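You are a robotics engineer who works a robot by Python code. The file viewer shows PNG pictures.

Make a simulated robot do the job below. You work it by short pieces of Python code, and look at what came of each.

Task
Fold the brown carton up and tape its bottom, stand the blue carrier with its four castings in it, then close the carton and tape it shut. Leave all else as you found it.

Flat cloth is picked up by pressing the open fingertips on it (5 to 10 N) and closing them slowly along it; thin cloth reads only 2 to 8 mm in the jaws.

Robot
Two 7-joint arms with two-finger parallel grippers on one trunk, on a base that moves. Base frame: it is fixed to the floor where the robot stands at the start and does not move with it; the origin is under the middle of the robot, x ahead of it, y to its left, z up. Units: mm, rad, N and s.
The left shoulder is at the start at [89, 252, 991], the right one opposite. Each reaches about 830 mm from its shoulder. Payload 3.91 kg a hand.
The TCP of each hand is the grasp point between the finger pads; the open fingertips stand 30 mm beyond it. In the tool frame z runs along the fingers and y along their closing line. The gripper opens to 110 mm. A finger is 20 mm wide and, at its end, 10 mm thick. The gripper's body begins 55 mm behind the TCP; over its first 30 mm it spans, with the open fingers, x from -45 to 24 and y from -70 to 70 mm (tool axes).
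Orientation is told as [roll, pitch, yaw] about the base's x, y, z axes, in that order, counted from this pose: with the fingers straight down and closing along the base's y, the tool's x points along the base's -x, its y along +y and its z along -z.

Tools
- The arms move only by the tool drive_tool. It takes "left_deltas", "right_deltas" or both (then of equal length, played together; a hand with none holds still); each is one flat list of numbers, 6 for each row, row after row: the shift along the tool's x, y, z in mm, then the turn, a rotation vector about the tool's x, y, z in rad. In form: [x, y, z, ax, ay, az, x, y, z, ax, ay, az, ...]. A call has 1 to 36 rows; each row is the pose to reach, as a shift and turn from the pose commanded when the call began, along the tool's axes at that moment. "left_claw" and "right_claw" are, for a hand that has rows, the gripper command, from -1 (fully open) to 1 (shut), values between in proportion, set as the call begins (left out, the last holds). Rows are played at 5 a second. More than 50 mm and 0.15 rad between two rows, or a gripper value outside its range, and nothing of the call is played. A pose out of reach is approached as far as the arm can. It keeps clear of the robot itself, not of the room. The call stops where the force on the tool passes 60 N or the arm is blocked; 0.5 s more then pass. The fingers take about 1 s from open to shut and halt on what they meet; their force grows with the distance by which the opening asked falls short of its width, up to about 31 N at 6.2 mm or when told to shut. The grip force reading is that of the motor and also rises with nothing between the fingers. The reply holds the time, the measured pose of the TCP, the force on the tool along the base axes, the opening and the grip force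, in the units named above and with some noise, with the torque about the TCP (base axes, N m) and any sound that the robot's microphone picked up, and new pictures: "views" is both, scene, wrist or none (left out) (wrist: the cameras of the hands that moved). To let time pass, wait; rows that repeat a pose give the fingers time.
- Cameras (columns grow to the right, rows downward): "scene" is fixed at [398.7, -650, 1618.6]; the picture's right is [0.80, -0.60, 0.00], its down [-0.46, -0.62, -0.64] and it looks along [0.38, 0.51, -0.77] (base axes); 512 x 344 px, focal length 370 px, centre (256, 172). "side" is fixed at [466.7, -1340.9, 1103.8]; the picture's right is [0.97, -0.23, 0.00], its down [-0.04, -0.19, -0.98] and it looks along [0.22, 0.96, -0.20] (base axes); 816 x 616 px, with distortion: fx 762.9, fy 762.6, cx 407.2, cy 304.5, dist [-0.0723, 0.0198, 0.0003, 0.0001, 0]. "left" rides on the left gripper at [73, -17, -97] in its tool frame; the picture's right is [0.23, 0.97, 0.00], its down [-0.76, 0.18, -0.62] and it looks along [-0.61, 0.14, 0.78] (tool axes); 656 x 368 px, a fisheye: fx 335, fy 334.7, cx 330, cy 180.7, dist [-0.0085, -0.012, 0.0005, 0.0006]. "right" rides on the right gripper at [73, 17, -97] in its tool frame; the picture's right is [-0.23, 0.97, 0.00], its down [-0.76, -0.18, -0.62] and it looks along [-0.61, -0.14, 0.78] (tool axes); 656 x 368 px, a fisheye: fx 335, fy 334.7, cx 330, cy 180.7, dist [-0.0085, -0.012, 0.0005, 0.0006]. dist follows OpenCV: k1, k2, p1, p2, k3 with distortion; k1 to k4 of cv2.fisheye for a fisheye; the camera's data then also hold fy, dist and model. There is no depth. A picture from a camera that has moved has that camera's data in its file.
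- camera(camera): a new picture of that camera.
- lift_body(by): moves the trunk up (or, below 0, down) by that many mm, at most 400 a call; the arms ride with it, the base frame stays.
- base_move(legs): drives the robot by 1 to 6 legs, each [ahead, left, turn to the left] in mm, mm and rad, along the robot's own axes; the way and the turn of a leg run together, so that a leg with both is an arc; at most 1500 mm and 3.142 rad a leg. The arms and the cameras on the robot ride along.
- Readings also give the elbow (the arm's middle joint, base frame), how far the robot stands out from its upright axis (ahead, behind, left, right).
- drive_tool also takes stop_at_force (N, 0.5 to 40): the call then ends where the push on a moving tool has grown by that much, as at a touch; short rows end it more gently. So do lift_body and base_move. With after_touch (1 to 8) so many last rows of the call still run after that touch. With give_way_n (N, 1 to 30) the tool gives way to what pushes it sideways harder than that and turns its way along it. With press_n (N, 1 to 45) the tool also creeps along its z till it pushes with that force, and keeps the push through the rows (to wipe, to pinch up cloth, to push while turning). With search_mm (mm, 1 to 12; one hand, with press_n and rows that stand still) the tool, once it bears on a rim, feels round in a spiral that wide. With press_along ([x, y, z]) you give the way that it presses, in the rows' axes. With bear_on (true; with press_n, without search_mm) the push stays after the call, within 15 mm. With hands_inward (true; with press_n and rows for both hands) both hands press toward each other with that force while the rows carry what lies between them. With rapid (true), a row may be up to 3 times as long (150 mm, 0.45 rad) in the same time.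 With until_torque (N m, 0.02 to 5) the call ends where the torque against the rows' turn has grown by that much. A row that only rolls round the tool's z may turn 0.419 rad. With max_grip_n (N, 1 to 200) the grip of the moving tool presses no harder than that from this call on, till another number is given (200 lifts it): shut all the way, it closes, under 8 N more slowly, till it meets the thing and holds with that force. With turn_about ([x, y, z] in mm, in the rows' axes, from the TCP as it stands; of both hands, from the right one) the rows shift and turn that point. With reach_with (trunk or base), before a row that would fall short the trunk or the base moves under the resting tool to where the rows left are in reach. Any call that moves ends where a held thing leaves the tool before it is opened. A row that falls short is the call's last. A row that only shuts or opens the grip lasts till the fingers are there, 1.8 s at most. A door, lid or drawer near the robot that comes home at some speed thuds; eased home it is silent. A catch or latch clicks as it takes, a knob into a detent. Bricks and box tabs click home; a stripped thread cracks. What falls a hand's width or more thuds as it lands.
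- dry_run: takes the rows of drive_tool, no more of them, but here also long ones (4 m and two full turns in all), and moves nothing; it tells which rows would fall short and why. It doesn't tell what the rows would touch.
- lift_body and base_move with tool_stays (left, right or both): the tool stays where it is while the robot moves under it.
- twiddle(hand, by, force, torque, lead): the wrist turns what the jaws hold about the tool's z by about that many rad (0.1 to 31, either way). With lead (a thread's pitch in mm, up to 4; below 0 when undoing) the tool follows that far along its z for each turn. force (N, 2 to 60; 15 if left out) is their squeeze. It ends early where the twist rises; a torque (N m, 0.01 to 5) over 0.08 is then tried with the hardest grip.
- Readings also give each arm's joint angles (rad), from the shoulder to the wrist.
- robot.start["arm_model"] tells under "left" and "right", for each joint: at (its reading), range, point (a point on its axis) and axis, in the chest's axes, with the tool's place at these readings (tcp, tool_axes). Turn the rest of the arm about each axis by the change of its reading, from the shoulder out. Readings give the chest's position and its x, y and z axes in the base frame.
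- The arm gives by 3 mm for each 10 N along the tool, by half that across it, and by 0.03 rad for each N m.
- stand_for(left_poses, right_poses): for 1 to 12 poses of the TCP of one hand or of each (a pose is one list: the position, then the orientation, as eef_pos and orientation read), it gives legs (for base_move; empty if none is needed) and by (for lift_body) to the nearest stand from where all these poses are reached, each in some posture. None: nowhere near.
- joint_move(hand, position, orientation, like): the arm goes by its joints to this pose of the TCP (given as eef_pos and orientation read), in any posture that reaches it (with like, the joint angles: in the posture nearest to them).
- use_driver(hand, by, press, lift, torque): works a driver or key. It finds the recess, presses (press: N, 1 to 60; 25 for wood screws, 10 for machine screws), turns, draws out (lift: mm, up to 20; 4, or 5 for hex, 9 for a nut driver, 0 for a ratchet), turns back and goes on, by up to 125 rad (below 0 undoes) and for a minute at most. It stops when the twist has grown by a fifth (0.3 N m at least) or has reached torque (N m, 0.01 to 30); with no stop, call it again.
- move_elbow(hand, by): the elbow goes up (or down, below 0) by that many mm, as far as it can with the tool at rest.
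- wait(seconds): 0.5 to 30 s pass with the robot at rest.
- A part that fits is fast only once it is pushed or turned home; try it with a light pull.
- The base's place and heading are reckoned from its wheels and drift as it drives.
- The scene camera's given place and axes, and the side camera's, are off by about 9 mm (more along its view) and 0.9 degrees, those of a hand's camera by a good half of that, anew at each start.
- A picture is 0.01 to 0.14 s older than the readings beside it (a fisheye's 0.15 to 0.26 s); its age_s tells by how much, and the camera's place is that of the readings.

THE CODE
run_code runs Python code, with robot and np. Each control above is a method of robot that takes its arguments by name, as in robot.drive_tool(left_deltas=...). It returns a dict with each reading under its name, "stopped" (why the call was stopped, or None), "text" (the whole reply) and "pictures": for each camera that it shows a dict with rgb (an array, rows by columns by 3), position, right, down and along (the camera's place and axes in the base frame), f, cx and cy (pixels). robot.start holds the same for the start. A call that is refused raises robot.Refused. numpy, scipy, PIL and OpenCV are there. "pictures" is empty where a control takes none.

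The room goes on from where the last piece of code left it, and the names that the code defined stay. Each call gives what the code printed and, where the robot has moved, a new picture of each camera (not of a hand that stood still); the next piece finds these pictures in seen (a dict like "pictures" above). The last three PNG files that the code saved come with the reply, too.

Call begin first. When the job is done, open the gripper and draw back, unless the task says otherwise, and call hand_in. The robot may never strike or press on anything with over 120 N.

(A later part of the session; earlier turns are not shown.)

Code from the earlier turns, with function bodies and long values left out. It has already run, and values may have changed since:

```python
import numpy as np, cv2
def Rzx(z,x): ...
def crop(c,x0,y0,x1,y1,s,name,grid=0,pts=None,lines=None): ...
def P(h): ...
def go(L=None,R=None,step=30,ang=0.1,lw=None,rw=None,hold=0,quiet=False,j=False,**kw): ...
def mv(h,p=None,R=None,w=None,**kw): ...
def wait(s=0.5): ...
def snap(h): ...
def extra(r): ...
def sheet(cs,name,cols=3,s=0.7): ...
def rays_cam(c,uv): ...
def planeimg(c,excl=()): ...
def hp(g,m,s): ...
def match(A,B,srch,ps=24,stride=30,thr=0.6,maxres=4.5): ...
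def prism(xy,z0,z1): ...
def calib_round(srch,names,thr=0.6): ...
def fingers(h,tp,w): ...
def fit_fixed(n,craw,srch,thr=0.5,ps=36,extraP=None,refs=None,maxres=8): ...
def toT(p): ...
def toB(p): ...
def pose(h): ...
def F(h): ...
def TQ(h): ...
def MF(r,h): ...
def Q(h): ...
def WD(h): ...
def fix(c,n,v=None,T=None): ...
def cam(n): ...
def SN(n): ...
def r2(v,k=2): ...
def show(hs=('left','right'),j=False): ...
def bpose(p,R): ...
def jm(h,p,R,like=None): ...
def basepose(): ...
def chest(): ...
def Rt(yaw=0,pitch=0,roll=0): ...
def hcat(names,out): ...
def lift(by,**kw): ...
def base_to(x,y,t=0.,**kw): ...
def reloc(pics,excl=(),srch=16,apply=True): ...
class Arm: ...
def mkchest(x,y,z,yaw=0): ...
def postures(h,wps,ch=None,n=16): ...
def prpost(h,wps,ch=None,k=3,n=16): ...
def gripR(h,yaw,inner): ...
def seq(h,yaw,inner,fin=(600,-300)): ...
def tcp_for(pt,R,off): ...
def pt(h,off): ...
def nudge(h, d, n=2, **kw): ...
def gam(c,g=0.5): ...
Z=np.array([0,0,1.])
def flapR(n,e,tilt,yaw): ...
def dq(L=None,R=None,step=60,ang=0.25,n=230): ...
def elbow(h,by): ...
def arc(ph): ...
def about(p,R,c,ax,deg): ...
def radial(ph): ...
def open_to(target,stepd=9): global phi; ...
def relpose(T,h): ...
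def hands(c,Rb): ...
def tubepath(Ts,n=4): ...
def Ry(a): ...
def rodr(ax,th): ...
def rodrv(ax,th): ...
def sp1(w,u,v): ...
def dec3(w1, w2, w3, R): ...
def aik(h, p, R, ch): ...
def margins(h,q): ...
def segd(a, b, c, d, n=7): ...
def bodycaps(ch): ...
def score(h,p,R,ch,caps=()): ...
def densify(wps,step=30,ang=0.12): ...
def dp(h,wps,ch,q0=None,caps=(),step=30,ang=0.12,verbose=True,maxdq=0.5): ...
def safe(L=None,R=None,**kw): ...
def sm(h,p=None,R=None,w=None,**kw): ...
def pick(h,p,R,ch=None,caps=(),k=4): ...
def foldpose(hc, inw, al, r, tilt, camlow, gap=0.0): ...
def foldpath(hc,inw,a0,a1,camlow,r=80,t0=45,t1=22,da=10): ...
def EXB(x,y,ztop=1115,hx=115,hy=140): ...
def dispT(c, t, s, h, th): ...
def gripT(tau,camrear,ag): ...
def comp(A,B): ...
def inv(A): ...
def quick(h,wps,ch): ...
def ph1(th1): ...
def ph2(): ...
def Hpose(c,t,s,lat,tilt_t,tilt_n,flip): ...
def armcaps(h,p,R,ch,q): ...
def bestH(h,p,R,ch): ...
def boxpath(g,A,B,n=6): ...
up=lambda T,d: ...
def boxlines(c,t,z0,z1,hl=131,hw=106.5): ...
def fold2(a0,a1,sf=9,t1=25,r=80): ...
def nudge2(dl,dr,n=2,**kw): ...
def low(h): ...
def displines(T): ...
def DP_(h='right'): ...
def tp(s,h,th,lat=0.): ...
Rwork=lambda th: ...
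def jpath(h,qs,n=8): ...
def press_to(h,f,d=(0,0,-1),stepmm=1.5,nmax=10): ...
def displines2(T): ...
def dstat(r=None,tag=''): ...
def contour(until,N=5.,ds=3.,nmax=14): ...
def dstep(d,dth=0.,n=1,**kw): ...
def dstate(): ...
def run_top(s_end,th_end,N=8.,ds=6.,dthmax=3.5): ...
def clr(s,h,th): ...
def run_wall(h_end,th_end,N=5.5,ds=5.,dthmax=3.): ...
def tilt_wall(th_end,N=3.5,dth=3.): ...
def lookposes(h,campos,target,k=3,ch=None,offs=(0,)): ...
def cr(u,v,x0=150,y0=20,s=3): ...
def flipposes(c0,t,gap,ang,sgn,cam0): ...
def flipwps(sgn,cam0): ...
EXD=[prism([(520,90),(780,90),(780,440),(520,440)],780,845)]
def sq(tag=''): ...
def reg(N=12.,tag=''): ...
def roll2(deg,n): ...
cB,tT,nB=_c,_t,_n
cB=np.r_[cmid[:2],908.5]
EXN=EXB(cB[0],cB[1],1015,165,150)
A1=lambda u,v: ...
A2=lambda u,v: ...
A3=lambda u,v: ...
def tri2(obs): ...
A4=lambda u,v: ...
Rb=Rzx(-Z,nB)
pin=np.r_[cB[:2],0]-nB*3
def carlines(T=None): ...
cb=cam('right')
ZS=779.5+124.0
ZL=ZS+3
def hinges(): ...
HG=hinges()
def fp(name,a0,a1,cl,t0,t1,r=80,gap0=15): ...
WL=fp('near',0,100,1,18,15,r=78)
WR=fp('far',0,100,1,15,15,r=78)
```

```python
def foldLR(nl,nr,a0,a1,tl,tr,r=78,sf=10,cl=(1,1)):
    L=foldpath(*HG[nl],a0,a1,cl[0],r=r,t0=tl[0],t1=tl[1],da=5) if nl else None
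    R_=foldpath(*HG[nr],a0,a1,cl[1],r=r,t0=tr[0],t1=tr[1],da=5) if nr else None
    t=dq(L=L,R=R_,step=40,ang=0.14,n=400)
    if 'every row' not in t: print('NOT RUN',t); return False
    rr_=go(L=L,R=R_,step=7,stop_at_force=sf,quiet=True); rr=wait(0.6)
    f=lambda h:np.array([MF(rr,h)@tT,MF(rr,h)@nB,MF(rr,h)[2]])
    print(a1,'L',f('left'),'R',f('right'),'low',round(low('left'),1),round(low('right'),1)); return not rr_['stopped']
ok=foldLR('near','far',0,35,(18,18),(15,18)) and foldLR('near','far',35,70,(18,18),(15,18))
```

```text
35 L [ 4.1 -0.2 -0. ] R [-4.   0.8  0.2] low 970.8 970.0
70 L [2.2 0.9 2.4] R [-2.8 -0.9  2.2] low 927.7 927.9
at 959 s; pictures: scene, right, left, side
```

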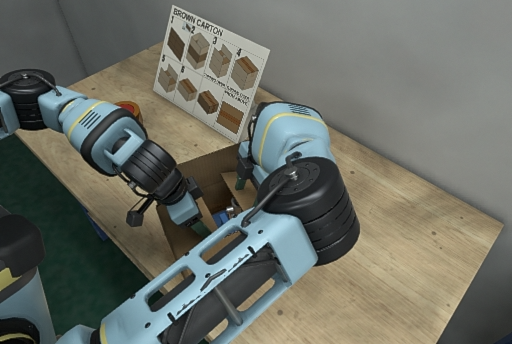

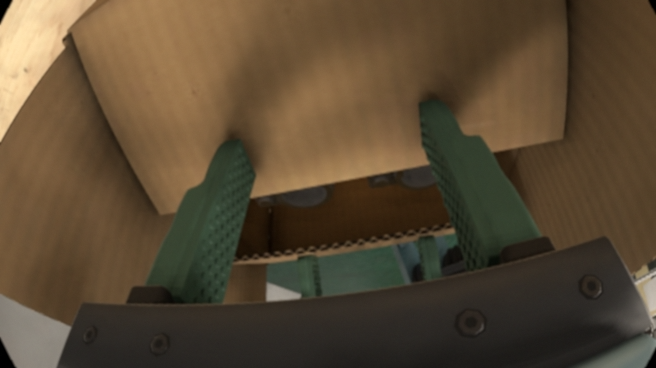

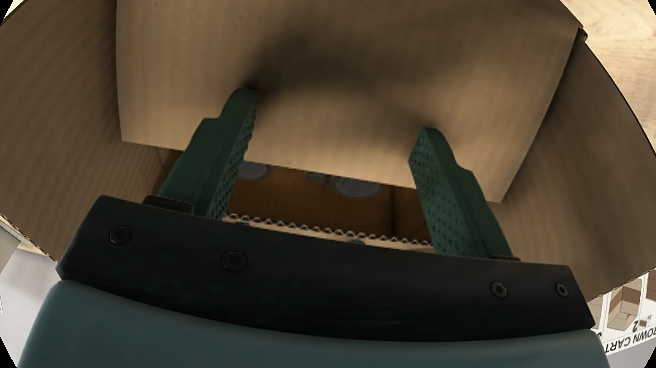

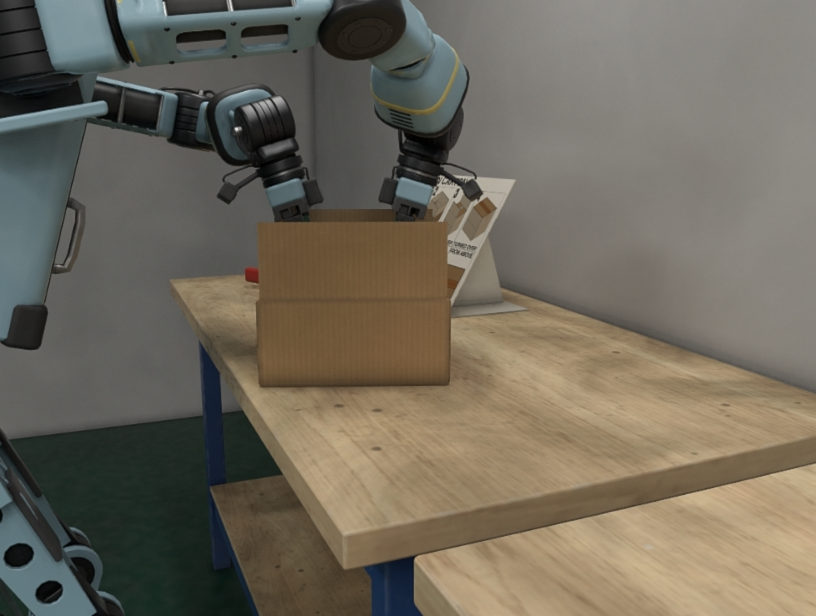

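```python
ok=foldLR('near','far',70,90,(18,18),(15,18),sf=6) and foldLR('near','far',90,97,(18,18),(15,18),sf=3)
wait(2.0)
r=safe(L=(P('left')+Z*45+tT*5,None),R=(P('right')+Z*45-tT*5,None),step=6)
r=safe(L=(P('left')+Z*25+tT*5,None),R=(P('right')+Z*25-tT*5,None),step=10); wait(1.0)
cl,crr=cam('left'),cam('right')
```

```text
90 L [1.4 1.  3.3] R [ 1.1 -1.4  3.7] low 904.9 907.5
  >> stopped in row 3 (left hand): the force on the tool changed by as much as was asked; the commanded pose now lies on the row's line, as far along as the tool got
97 L [-1.  -0.3  2.8] R [1.1 0.5 2.5] low 905.4 907.3
L p [ 534.2 -309.   981.4] z [0.29, -0.12, -0.95] y [0.35, 0.94, -0.01] F [ 0.   0.1 -0.5] T [0.02, -0.03, 0.02] w 70.5 g 0.1
R p [ 658.  -355.2  982. ] z [-0.28, 0.11, -0.95] y [-0.34, -0.94, -0.01] F [-0.3 -0.8 -0.6] T [0.01, 0.01, -0.01] w 69.7 g 0.1
L p [ 530.2 -306.6 1004.9] z [0.29, -0.12, -0.95] y [0.35, 0.94, -0.01] F [ 0.1 -0.5 -0.1] T [0.0, 0.0, -0.02] w 70.5 g 0.0
R p [ 664.1 -355.3 1004.9] z [-0.28, 0.11, -0.95] y [-0.34, -0.94, -0.01] F [-0.4  0.3 -0.9] T [0.01, 0.03, -0.03] w 69.7 g 0.1
at 969 s; pictures: scene, right, left, side
```

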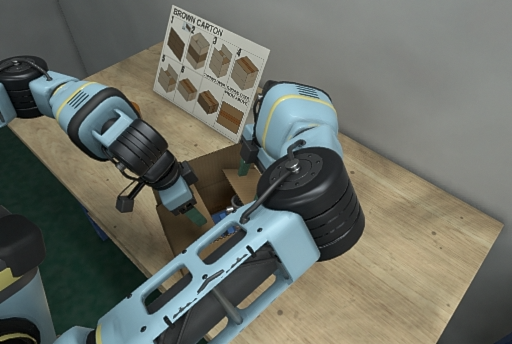

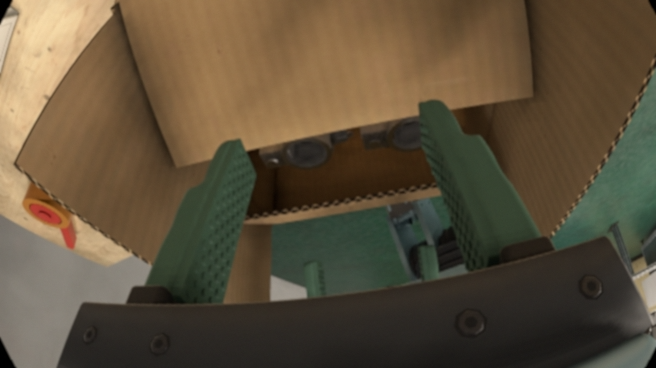

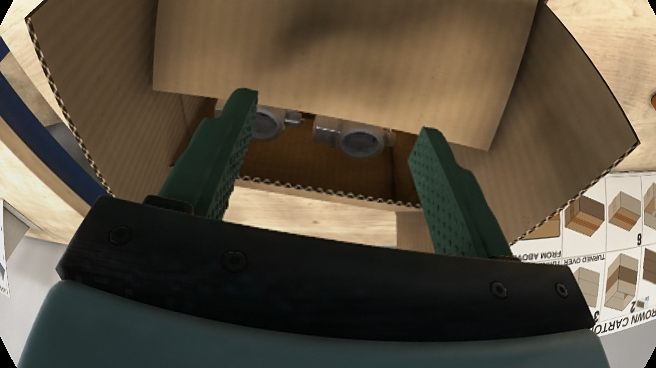

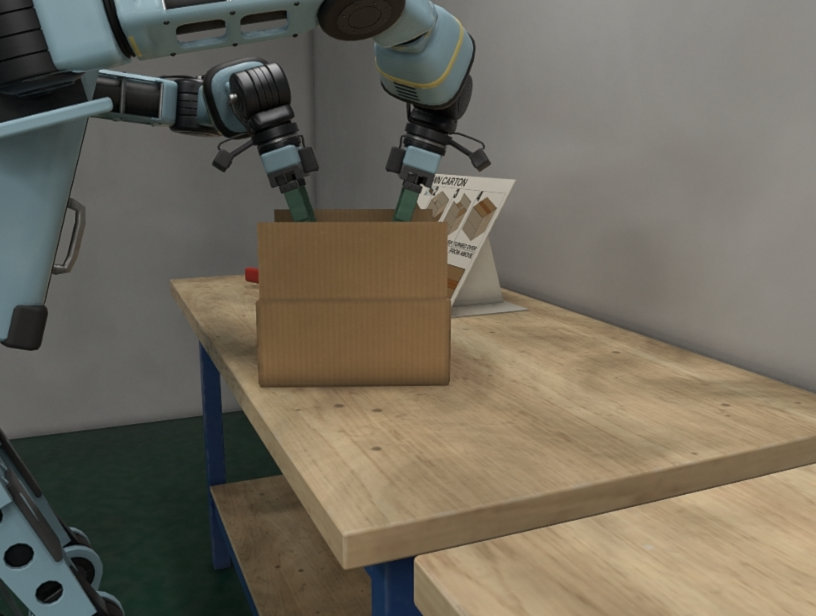

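```python
safe(L=(P('left')+Z*90,None),R=(P('right')+Z*90,None),step=25)
safe(L=(np.array([520,-20,1170.]),None),R=(np.array([600,-500,1170.]),Rzx([0,0,-1],[0.9,-0.4,0])),step=30,j=True)
base_to(125,-160,np.radians(-20)); wait(0.5)
cl,crr=cam('left'),cam('right'); reloc([cl,crr],EXN+EXD,srch=20); print(basepose(),chest()[0])
HOLD=(np.r_[cB[:2],0]-nB*32+Z*(902+30),Rzx(-Z,-nB))
WL=fp('left',0,100,1,40,25); WR=fp('right',0,100,1,40,25)
vl,pl_=dp('left',[up(WL[0],120)]+WL,chest(),verbose=2,step=60,ang=0.3); vr,pr_=dp('right',[up(HOLD,260),up(HOLD,120),HOLD,up(HOLD,140)]+WR,chest(),verbose=2,step=60,ang=0.3)
```

```text
L p [ 528.5 -307.8 1094. ] z [0.29, -0.11, -0.95] y [0.35, 0.94, -0.01] F [-0.2 -0.1  0. ] T [-0.0, -0.01, -0.05] w 70.5 g 0.0
R p [ 665.2 -356.7 1095.5] z [-0.28, 0.11, -0.95] y [-0.34, -0.94, -0.01] F [-0.4  0.3  0.1] T [-0.01, 0.0, 0.03] w 69.7 g 0.0
L p [ 521.9  -19.8 1171.9] z [0.29, -0.11, -0.95] y [0.34, 0.94, -0.01] F [0.1 0.8 0.3] T [0.03, 0.01, -0.01] w 70.5 g 0.0 q [1.88, 0.86, -1.17, 2.01, -1.56, 1.68, -2.52] el [ 290.6  229.  1236.7]
R p [ 598.8 -498.3 1171.5] z [0.0, 0.0, -1.0] y [-0.41, -0.91, -0.0] F [-1.1 -1.   0.1] T [0.0, 0.0, -0.01] w 69.7 g 0.1 q [2.58, 0.88, -2.08, 1.84, -1.13, 1.53, 1.43] el [ 410.8 -743.8 1359.1]
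base [124.389, -164.075, -0.341] out [521.0, 280.0, 561.0, 569.0]
reloc n 65 inl 1.0 shift [3.8 1.3] yaw deg 0.42 at [ 991.9 -247.3] spread [77.6 90. ]
(np.float64(127.64590555011185), np.float64(-168.9366674195555), np.float64(-0.3341709243253673)) [ 142.8 -175.3 1224.9]
left margin 0.70
     [1.96, 0.82, -1.37, 1.65, 2.13, -1.31, -0.73] [ 550.  186. 1251.]
     [1.7, 0.85, -1.37, 1.71, 1.97, -1.16, -0.82] [ 546.  195. 1187.]
     [1.65, 0.85, -1.47, 1.69, 1.95, -1.04, -0.9] [ 544.  195. 1171.]
     [1.65, 0.82, -1.46, 1.7, 1.93, -1.03, -0.86] [ 548.  186. 1169.]
     [1.71, 0.72, -1.54, 1.69, 1.86, -1.01, -0.74] [ 561.  153. 1179.]
     [1.73, 0.61, -1.62, 1.66, 1.8, -0.98, -0.65] [ 570.  120. 1181.]
     [1.74, 0.53, -1.7, 1.62, 1.75, -0.94, -0.6] [ 573.   94. 1180.]
     [1.7, 0.48, -1.71, 1.57, 1.67, -0.96, -0.57] [ 573.   78. 1165.]
right margin 0.52
     [2.44, 0.18, -1.94, 1.36, 2.18, -1.48, -0.52] [ 335. -543. 1393.]
     [2.12, 0.23, -1.87, 1.49, 1.85, -1.36, -0.36] [ 365. -572. 1297.]
     [1.93, 0.2, -1.97, 1.45, 1.69, -1.2, -0.34] [ 379. -564. 1231.]
     [2.15, 0.24, -1.85, 1.49, 1.88, -1.39, -0.37] [ 363. -571. 1307.]
     [1.64, 0.85, -1.28, 1.75, 1.91, -1.18, -0.75] [ 226. -716. 1175.]
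     [1.58, 0.85, -1.38, 1.73, 1.88, -1.06, -0.83] [ 222. -715. 1158.]
     [1.58, 0.82, -1.38, 1.73, 1.85, -1.06, -0.79] [ 232. -710. 1156.]
     [1.65, 0.72, -1.46, 1.72, 1.79, -1.04, -0.67] [ 263. -692. 1166.]
     [1.68, 0.62, -1.54, 1.68, 1.72, -1.01, -0.59] [ 291. -671. 1167.]
     [1.69, 0.54, -1.62, 1.63, 1.68, -0.98, -0.54] [ 310. -654. 1166.]
     [1.64, 0.49, -1.63, 1.59, 1.6, -1.0, -0.52] [ 319. -641. 1151.]
at 977 s; pictures: scene, right, left, side
```

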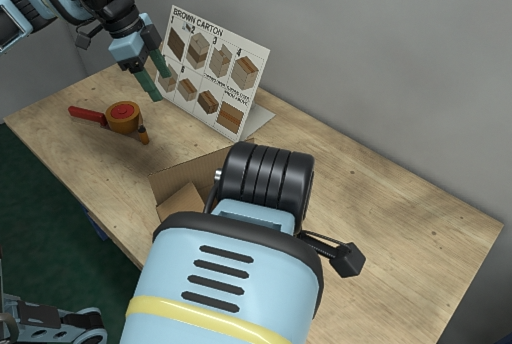

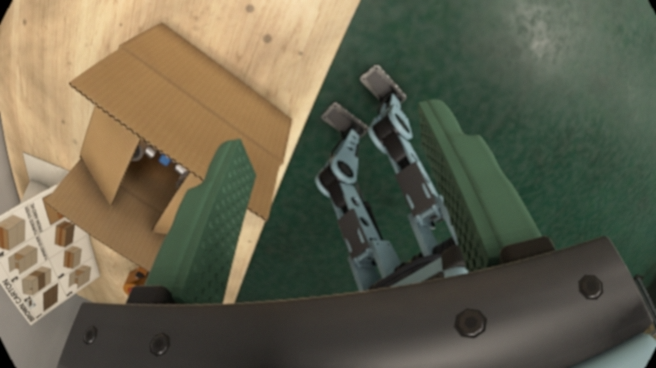

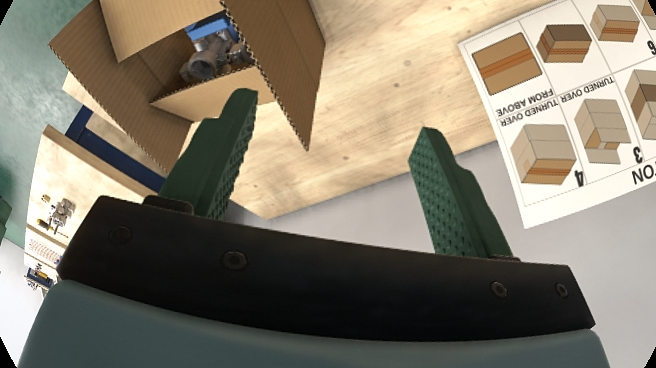

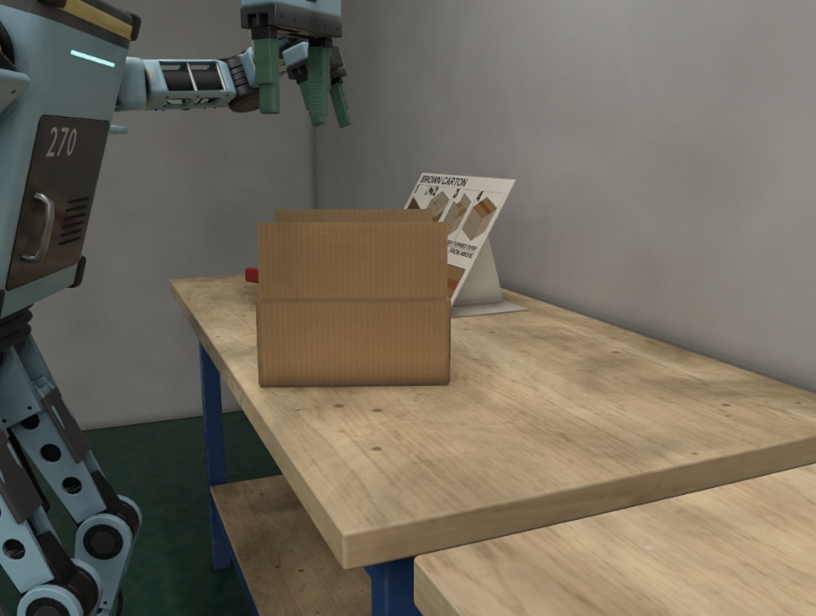

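```python
T=up(WL[0],130); jm('left',T[0],T[1],like=[1.96,0.82,-1.37,1.65,2.13,-1.31,-0.73])
T=up(WR[0],130); jm('right',T[0],T[1],like=[1.96,0.82,-1.37,1.65,2.13,-1.31,-0.73])
sm('right',[up(HOLD,160)],w=110,step=25,j=True); wait(0.5)
cl,crr=cam('left'),cam('right'); reloc([cl,crr],EXN+EXD,srch=12); cl,crr=cam('left'),cam('right')
Ls=boxlines(cB,tT,779.5,1009.5,128,106)
crop(cl,0,0,656,368,2,'a.png',lines=Ls); crop(crr,0,0,656,368,2,'b.png',lines=Ls)
```

```text
L p [ 647.2 -191.4 1200.3] z [-0.22, -0.6, -0.77] y [0.94, -0.34, 0.0] F [-0.2  0.7 -0.6] T [-0.0, -0.01, -0.04] w 70.5 g 0.1 q [2.02, 0.82, -1.42, 1.64, 2.16, -1.3, -0.74] el [ 550.6  187.  1262. ]
R p [ 544.6 -473.1 1199.1] z [0.22, 0.61, -0.76] y [-0.94, 0.34, 0.0] F [ 0.3 -0.8 -0.5] T [-0.01, -0.01, -0.01] w 69.7 g 0.1 q [1.94, 0.82, -1.3, 1.67, 2.09, -1.33, -0.66] el [ 238.  -712.  1245.4]
R p [ 587.7 -363.  1092.6] z [-0.0, -0.0, -1.0] y [-0.94, 0.34, 0.0] F [0.  0.8 0.2] T [-0.0, -0.02, 0.0] w 109.8 g 0.0 q [2.04, 0.25, -1.63, 1.46, 1.74, -1.58, -0.35] el [ 365.6 -575.7 1277.5]
reloc n 10 inl 1.0 shift [-4.4 -1.5] yaw deg 0.0 at [1090.4 -372.5] spread [ 9.8 27.8]
at 991 s; pictures: scene, right, left, side, a.png, b.png
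```

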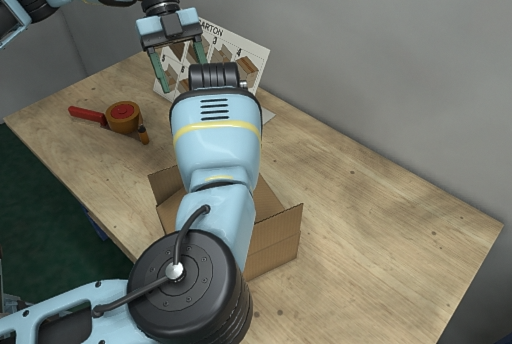

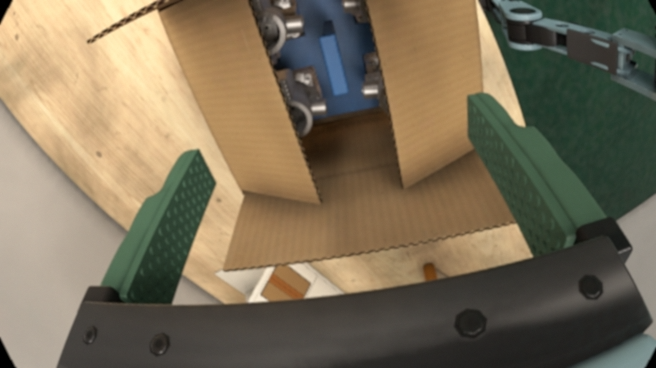

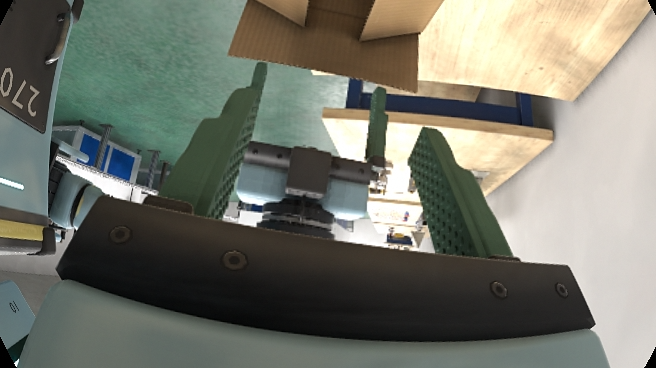

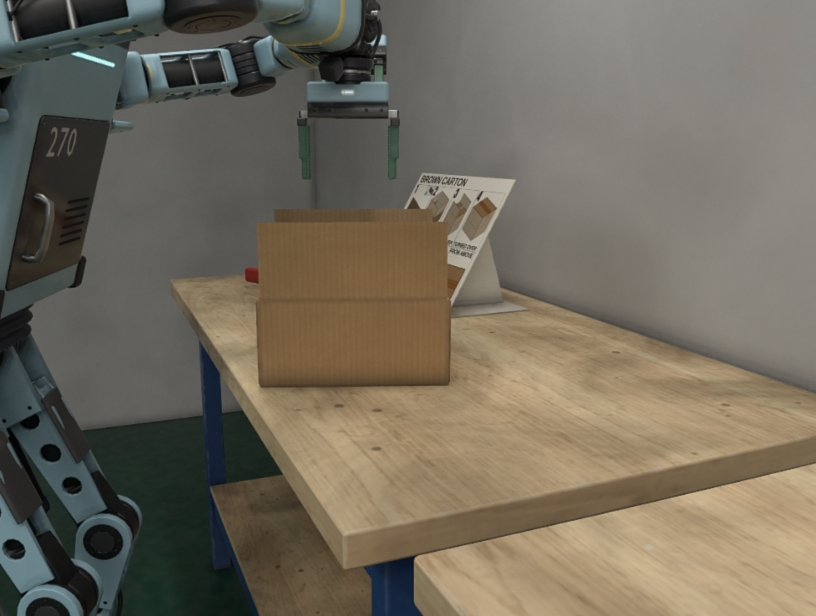

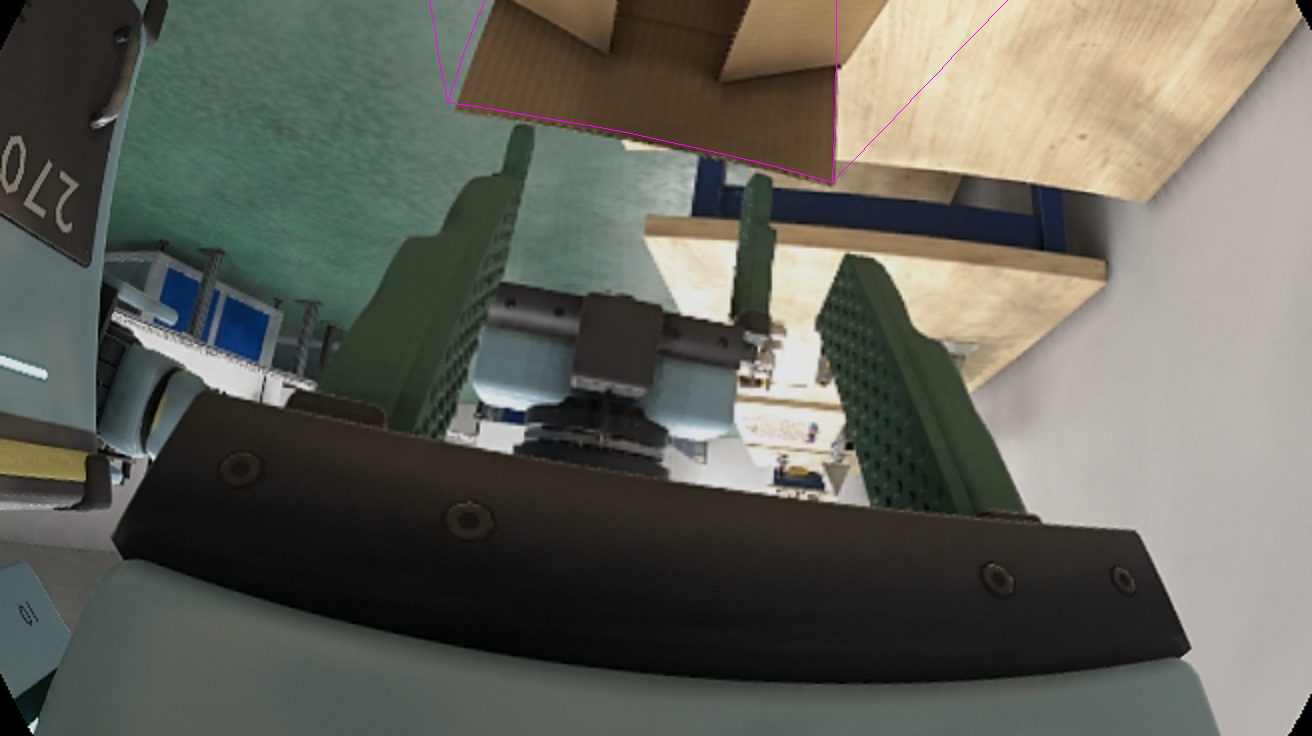

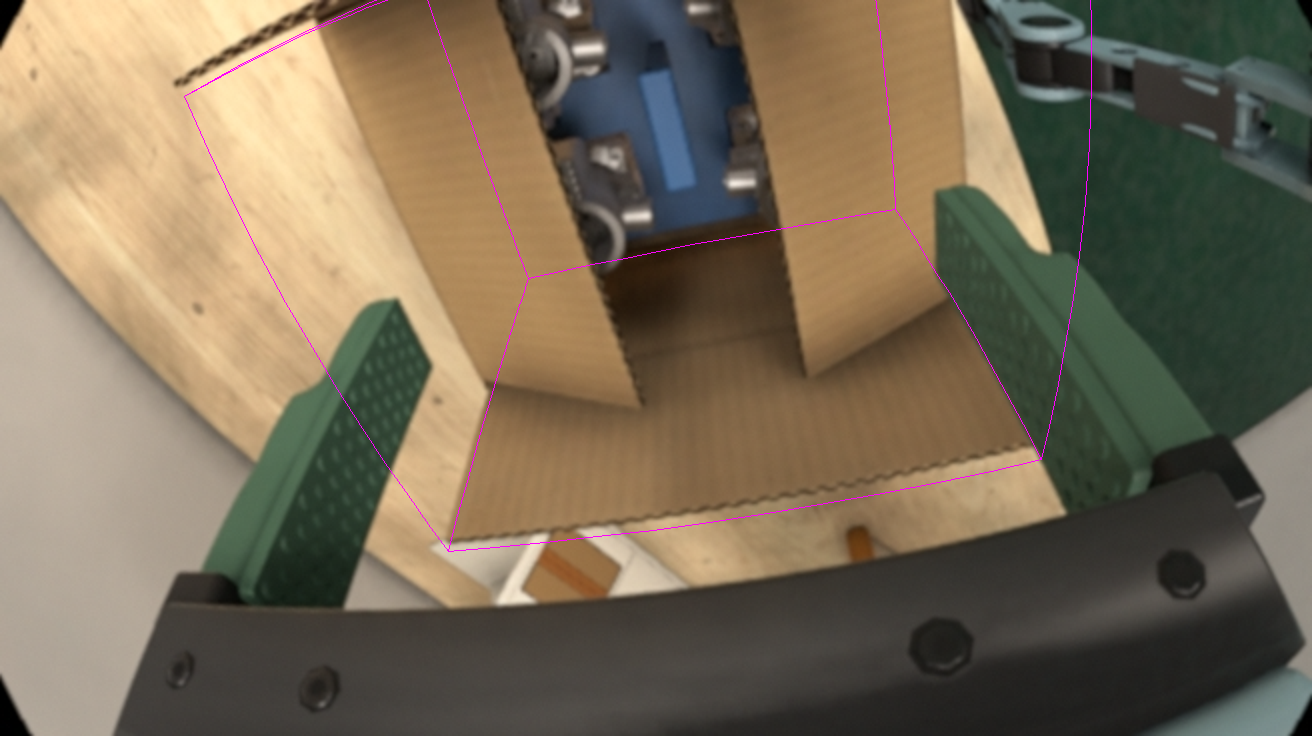

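```python
cBw=cB.copy(); cB=cB-nB*3-tT*1.5; HG=hinges()
WL=fp('left',0,100,1,40,25); WR=fp('right',0,100,1,40,25)
HOLD=(np.r_[cB[:2],0]-nB*32+Z*(903+30),Rzx(-Z,-nB))
sm('left',[WL[0],WL[1]],step=15,j=True)
sm('right',[up(HOLD,60)],step=15)
r=mv('right',[up(HOLD,10)],step=4,stop_at_force=16,j=True); rr=wait(0.5); print(MF(rr,'right'),low('right'))
```

```text
L p [ 647.8 -194.1 1011.6] z [-0.22, -0.6, -0.77] y [0.94, -0.35, -0.0] F [1.5 0.3 0.2] T [0.01, -0.0, 0.0] w 70.5 g 0.1 q [1.69, 0.84, -1.53, 1.66, 2.0, -1.03, -0.93] el [ 540.9  191.1 1181.9]
R p [ 586.5 -364.3  993.3] z [-0.0, -0.0, -1.0] y [-0.94, 0.35, 0.0] F [ 0.1  0.6 -0.7] T [0.04, -0.02, 0.01] w 109.8 g 0.0
R p [ 584.9 -365.4  944.8] z [0.01, 0.0, -1.0] y [-0.94, 0.34, -0.0] F [-0.7  0.4  3.8] T [-0.03, -0.01, -0.06] w 109.8 g 0.1 q [1.83, 0.24, -1.78, 1.44, 1.56, -1.35, -0.35] el [ 368.8 -575.7 1201.8]
[-0.2 -0.1  3.6] 914.7604801041064
at 999 s; pictures: scene, right, left, side
```

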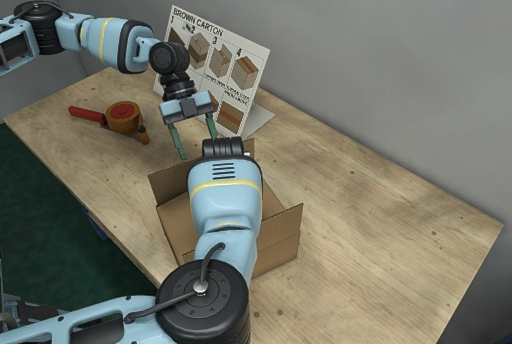

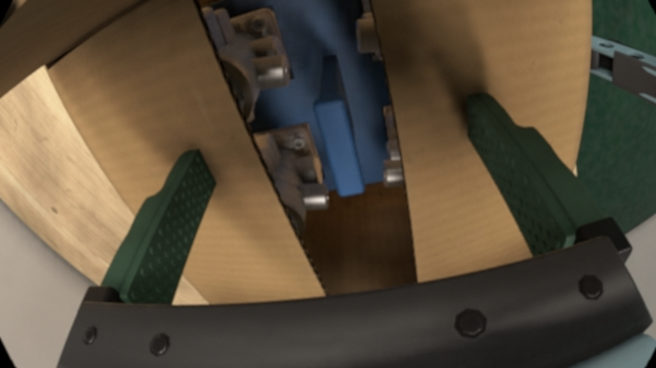

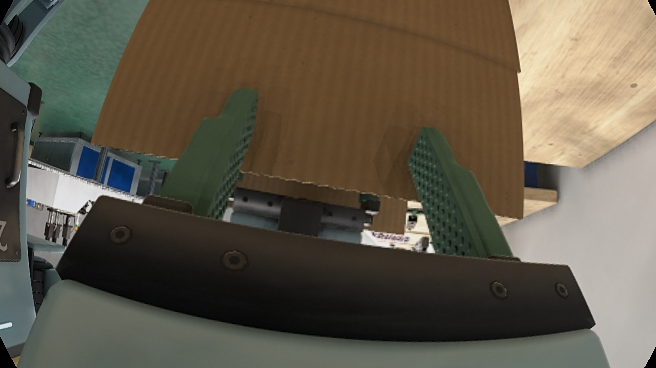

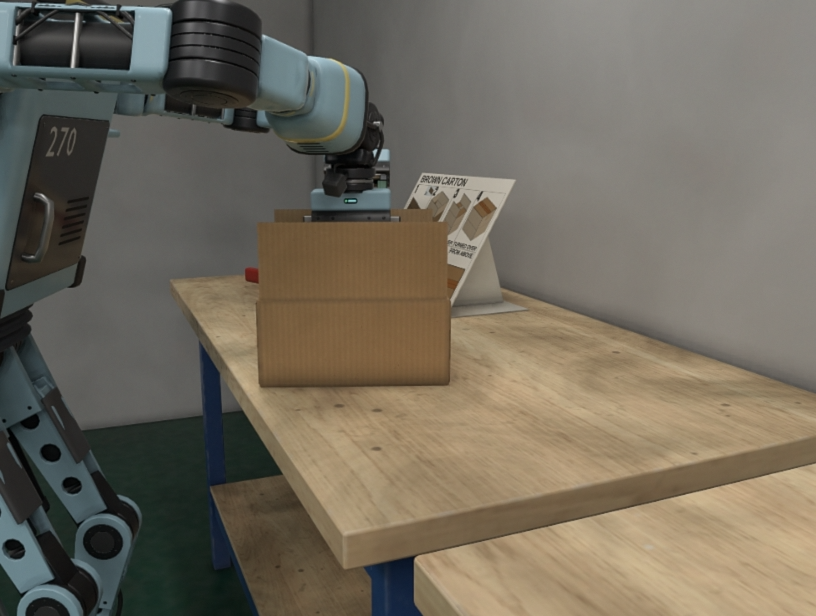

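```python
r=nudge('right',-Z*12.5,6); rr=wait(0.5); print(MF(rr,'right'),low('right'))
ok=foldLR('left',None,0,30,(40,25),None,r=80,sf=8) and foldLR('left',None,30,68,(40,25),None,r=80,sf=8)
```

```text
[-0.5 -0.3  5.2] 901.4804350117819
30 L [-0.4  5.1  0.4] R [-0.5 -0.8  3.4] low 972.1 901.4
68 L [-0.8  2.7  4.6] R [-0.4 -0.4  3.7] low 936.7 902.0
at 1009 s; pictures: scene, right, left, side
```

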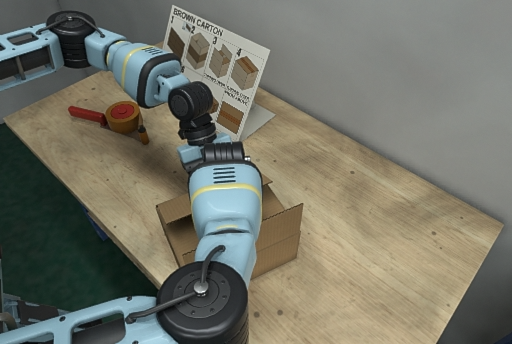

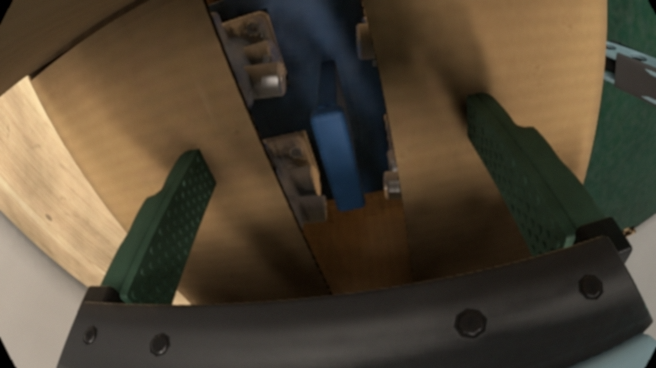

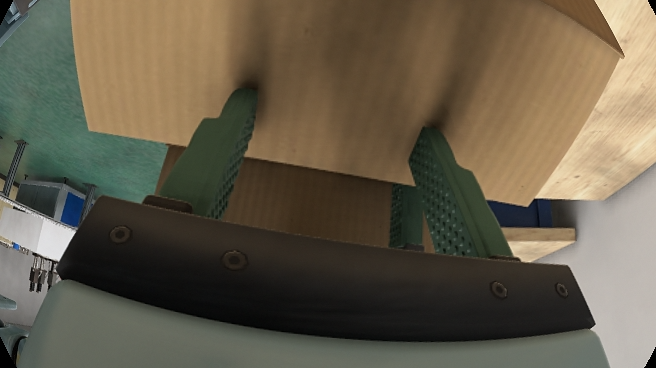

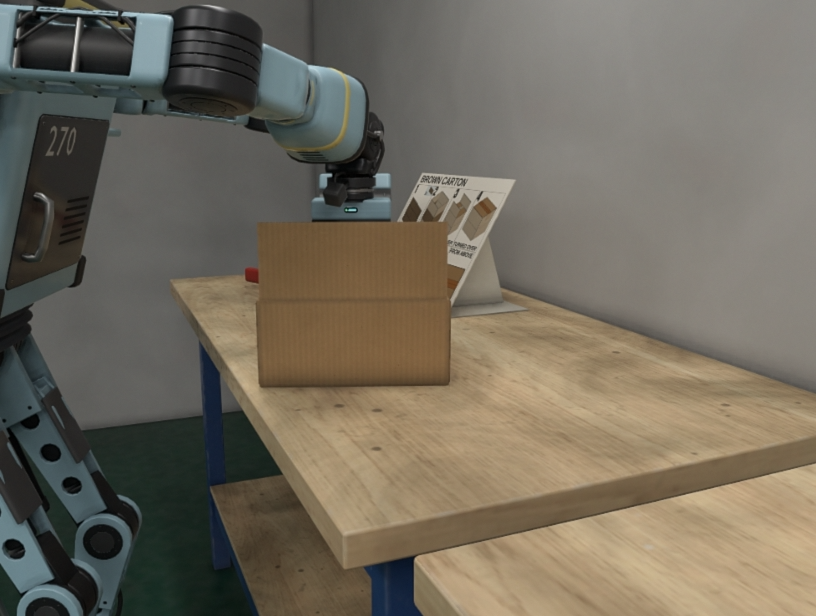

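```python
r=nudge('right',Z*16-nB*3,4); rr=wait(0.6); print(MF(rr,'right'),low('right'),MF(rr,'left'))
r=sm('right',[(HOLD[0]+Z*60-nB*15,HOLD[1]),(HOLD[0]+Z*140-nB*20,HOLD[1])],step=12); rr=wait(0.6); print(MF(rr,'left'))
crr=cam('right'); crop(crr,0,0,656,368,2,'b.png')
```

```text
[-0.2  0.1  0.2] 915.6212008402106 [1.5 1.6 3.8]
R p [ 579.7 -384.3 1073.5] z [0.0, -0.0, -1.0] y [-0.94, 0.34, -0.0] F [ 0.3 -0.   0.1] T [-0.02, 0.0, 0.01] w 109.9 g 0.1
[2.3 1.2 3.2]
at 1015 s; pictures: scene, right, side, b.png
```

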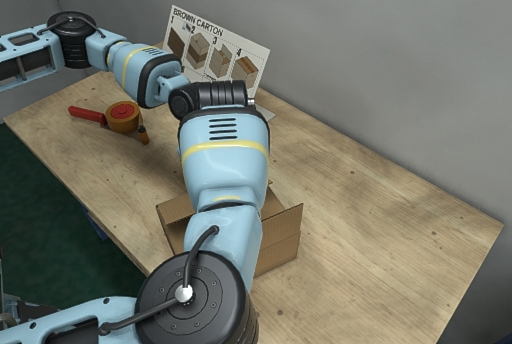

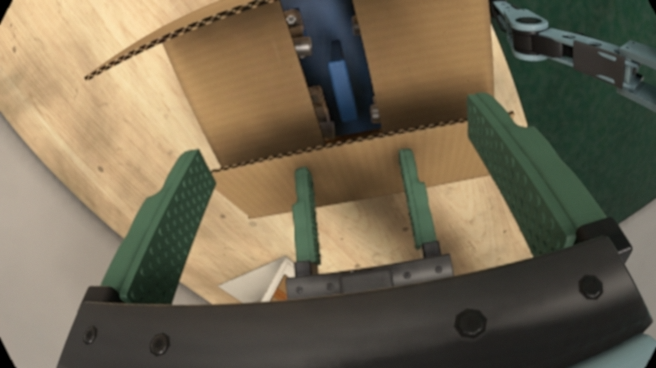

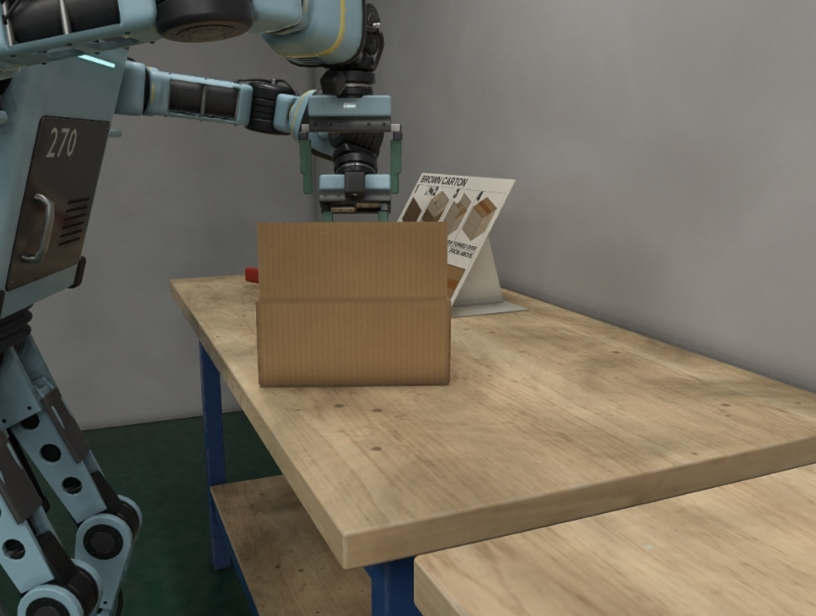

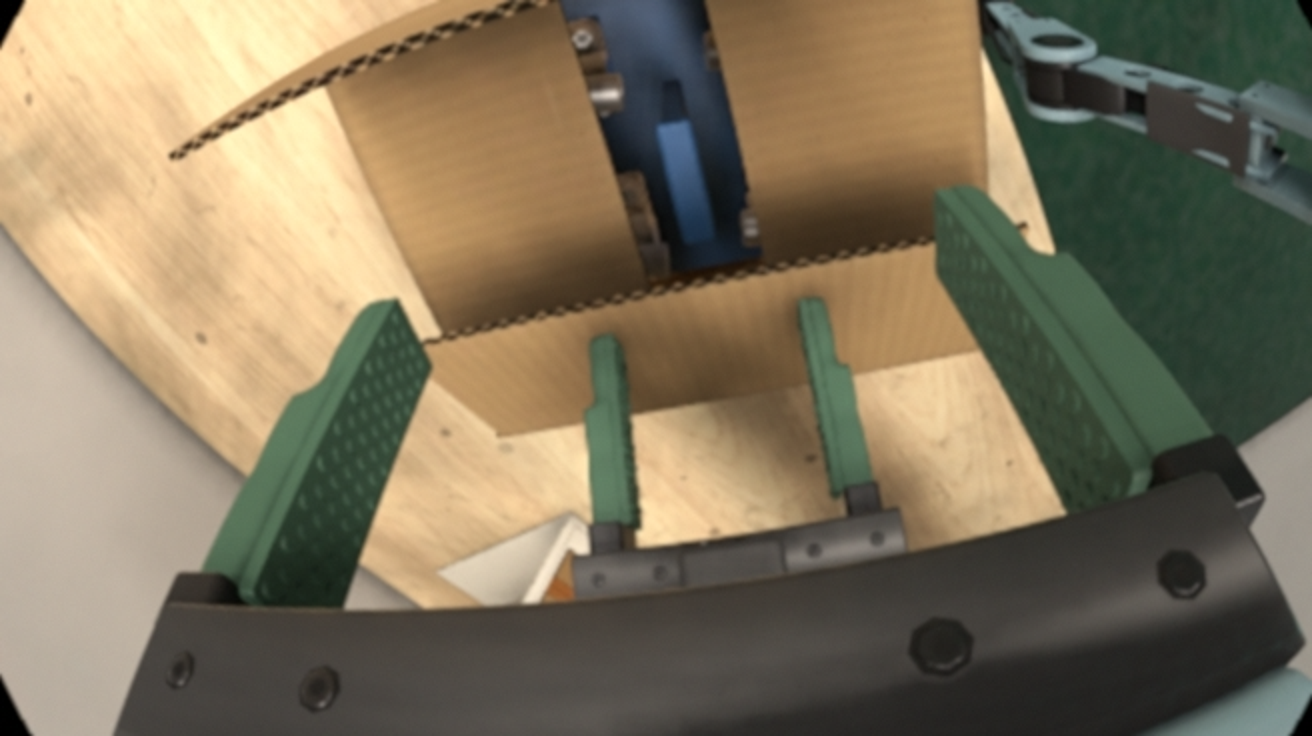

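```python
sm('right',[up(WR[0],10),WR[1]],w=70,step=18,j=True)
ok=foldLR('left',None,68,85,(40,25),None,r=80,sf=8)
ok=ok and foldLR(None,'right',0,30,None,(40,25),r=80,sf=8) and foldLR(None,'right',30,85,None,(40,25),r=80,sf=10)
```

```text
R p [ 543.6 -472.  1009.5] z [0.23, 0.6, -0.77] y [-0.94, 0.34, -0.01] F [ 0.2 -0.4 -0.1] T [-0.01, 0.0, 0.03] w 69.6 g 0.0 q [1.63, 0.85, -1.44, 1.72, 1.91, -1.03, -0.83] el [ 220.8 -713.9 1167.7]
85 L [-1.8 -1.4  4.6] R [0.2 0.1 0.1] low 914.1 979.7
30 L [-1.1  0.   2.9] R [ 1.7 -5.   0.4] low 914.1 972.8
85 L [-1.2 -0.4  2.8] R [ 1.  -2.9  3.8] low 913.8 916.6
at 1028 s; pictures: scene, right, left, side
```

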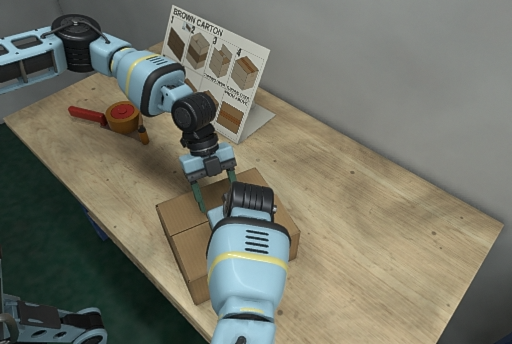

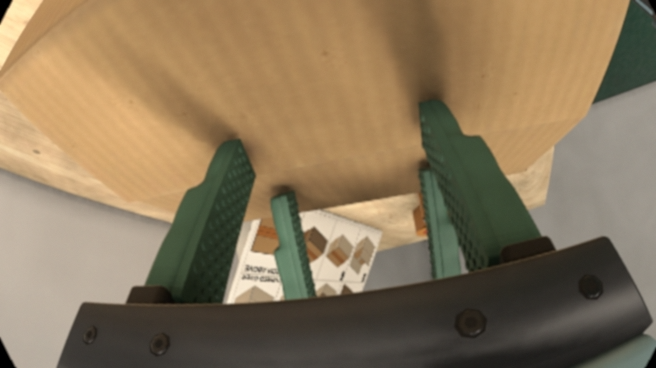

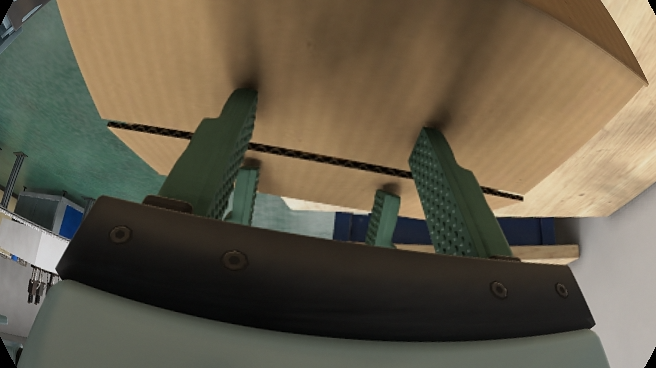

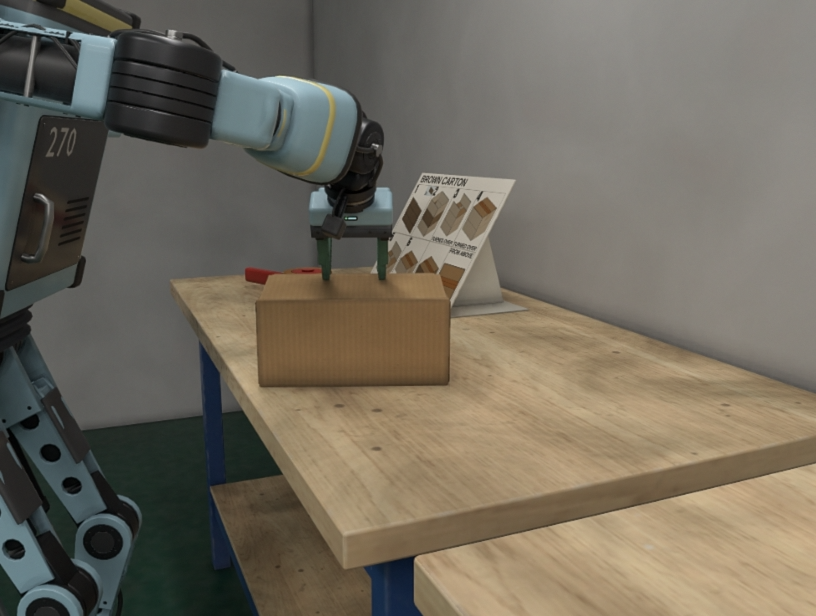

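```python
for k in range(7):
    rr=wait(0.5); fl,fr=MF(rr,'left')[2],MF(rr,'right')[2]; print(round(low('left'),1),round(low('right'),1),round(fl,1),round(fr,1))
    if fl>9 and fr>9: break
    nudge2(-Z*(2.0 if fl<9 else 0.0),-Z*(2.0 if fr<9 else 0.0),2)
wait(3.0)
cs=cam('side'); crop(cs,240,240,470,400,5,'c.png')
```

```text
913.8 916.6 2.8 3.1
911.5 915.0 3.2 3.5
910.1 912.5 3.4 3.4
907.5 911.4 2.5 3.2
907.1 908.4 3.2 2.9
904.2 905.7 5.0 3.5
903.9 904.5 7.9 3.7
at 1039 s; pictures: scene, right, left, side, c.png
```

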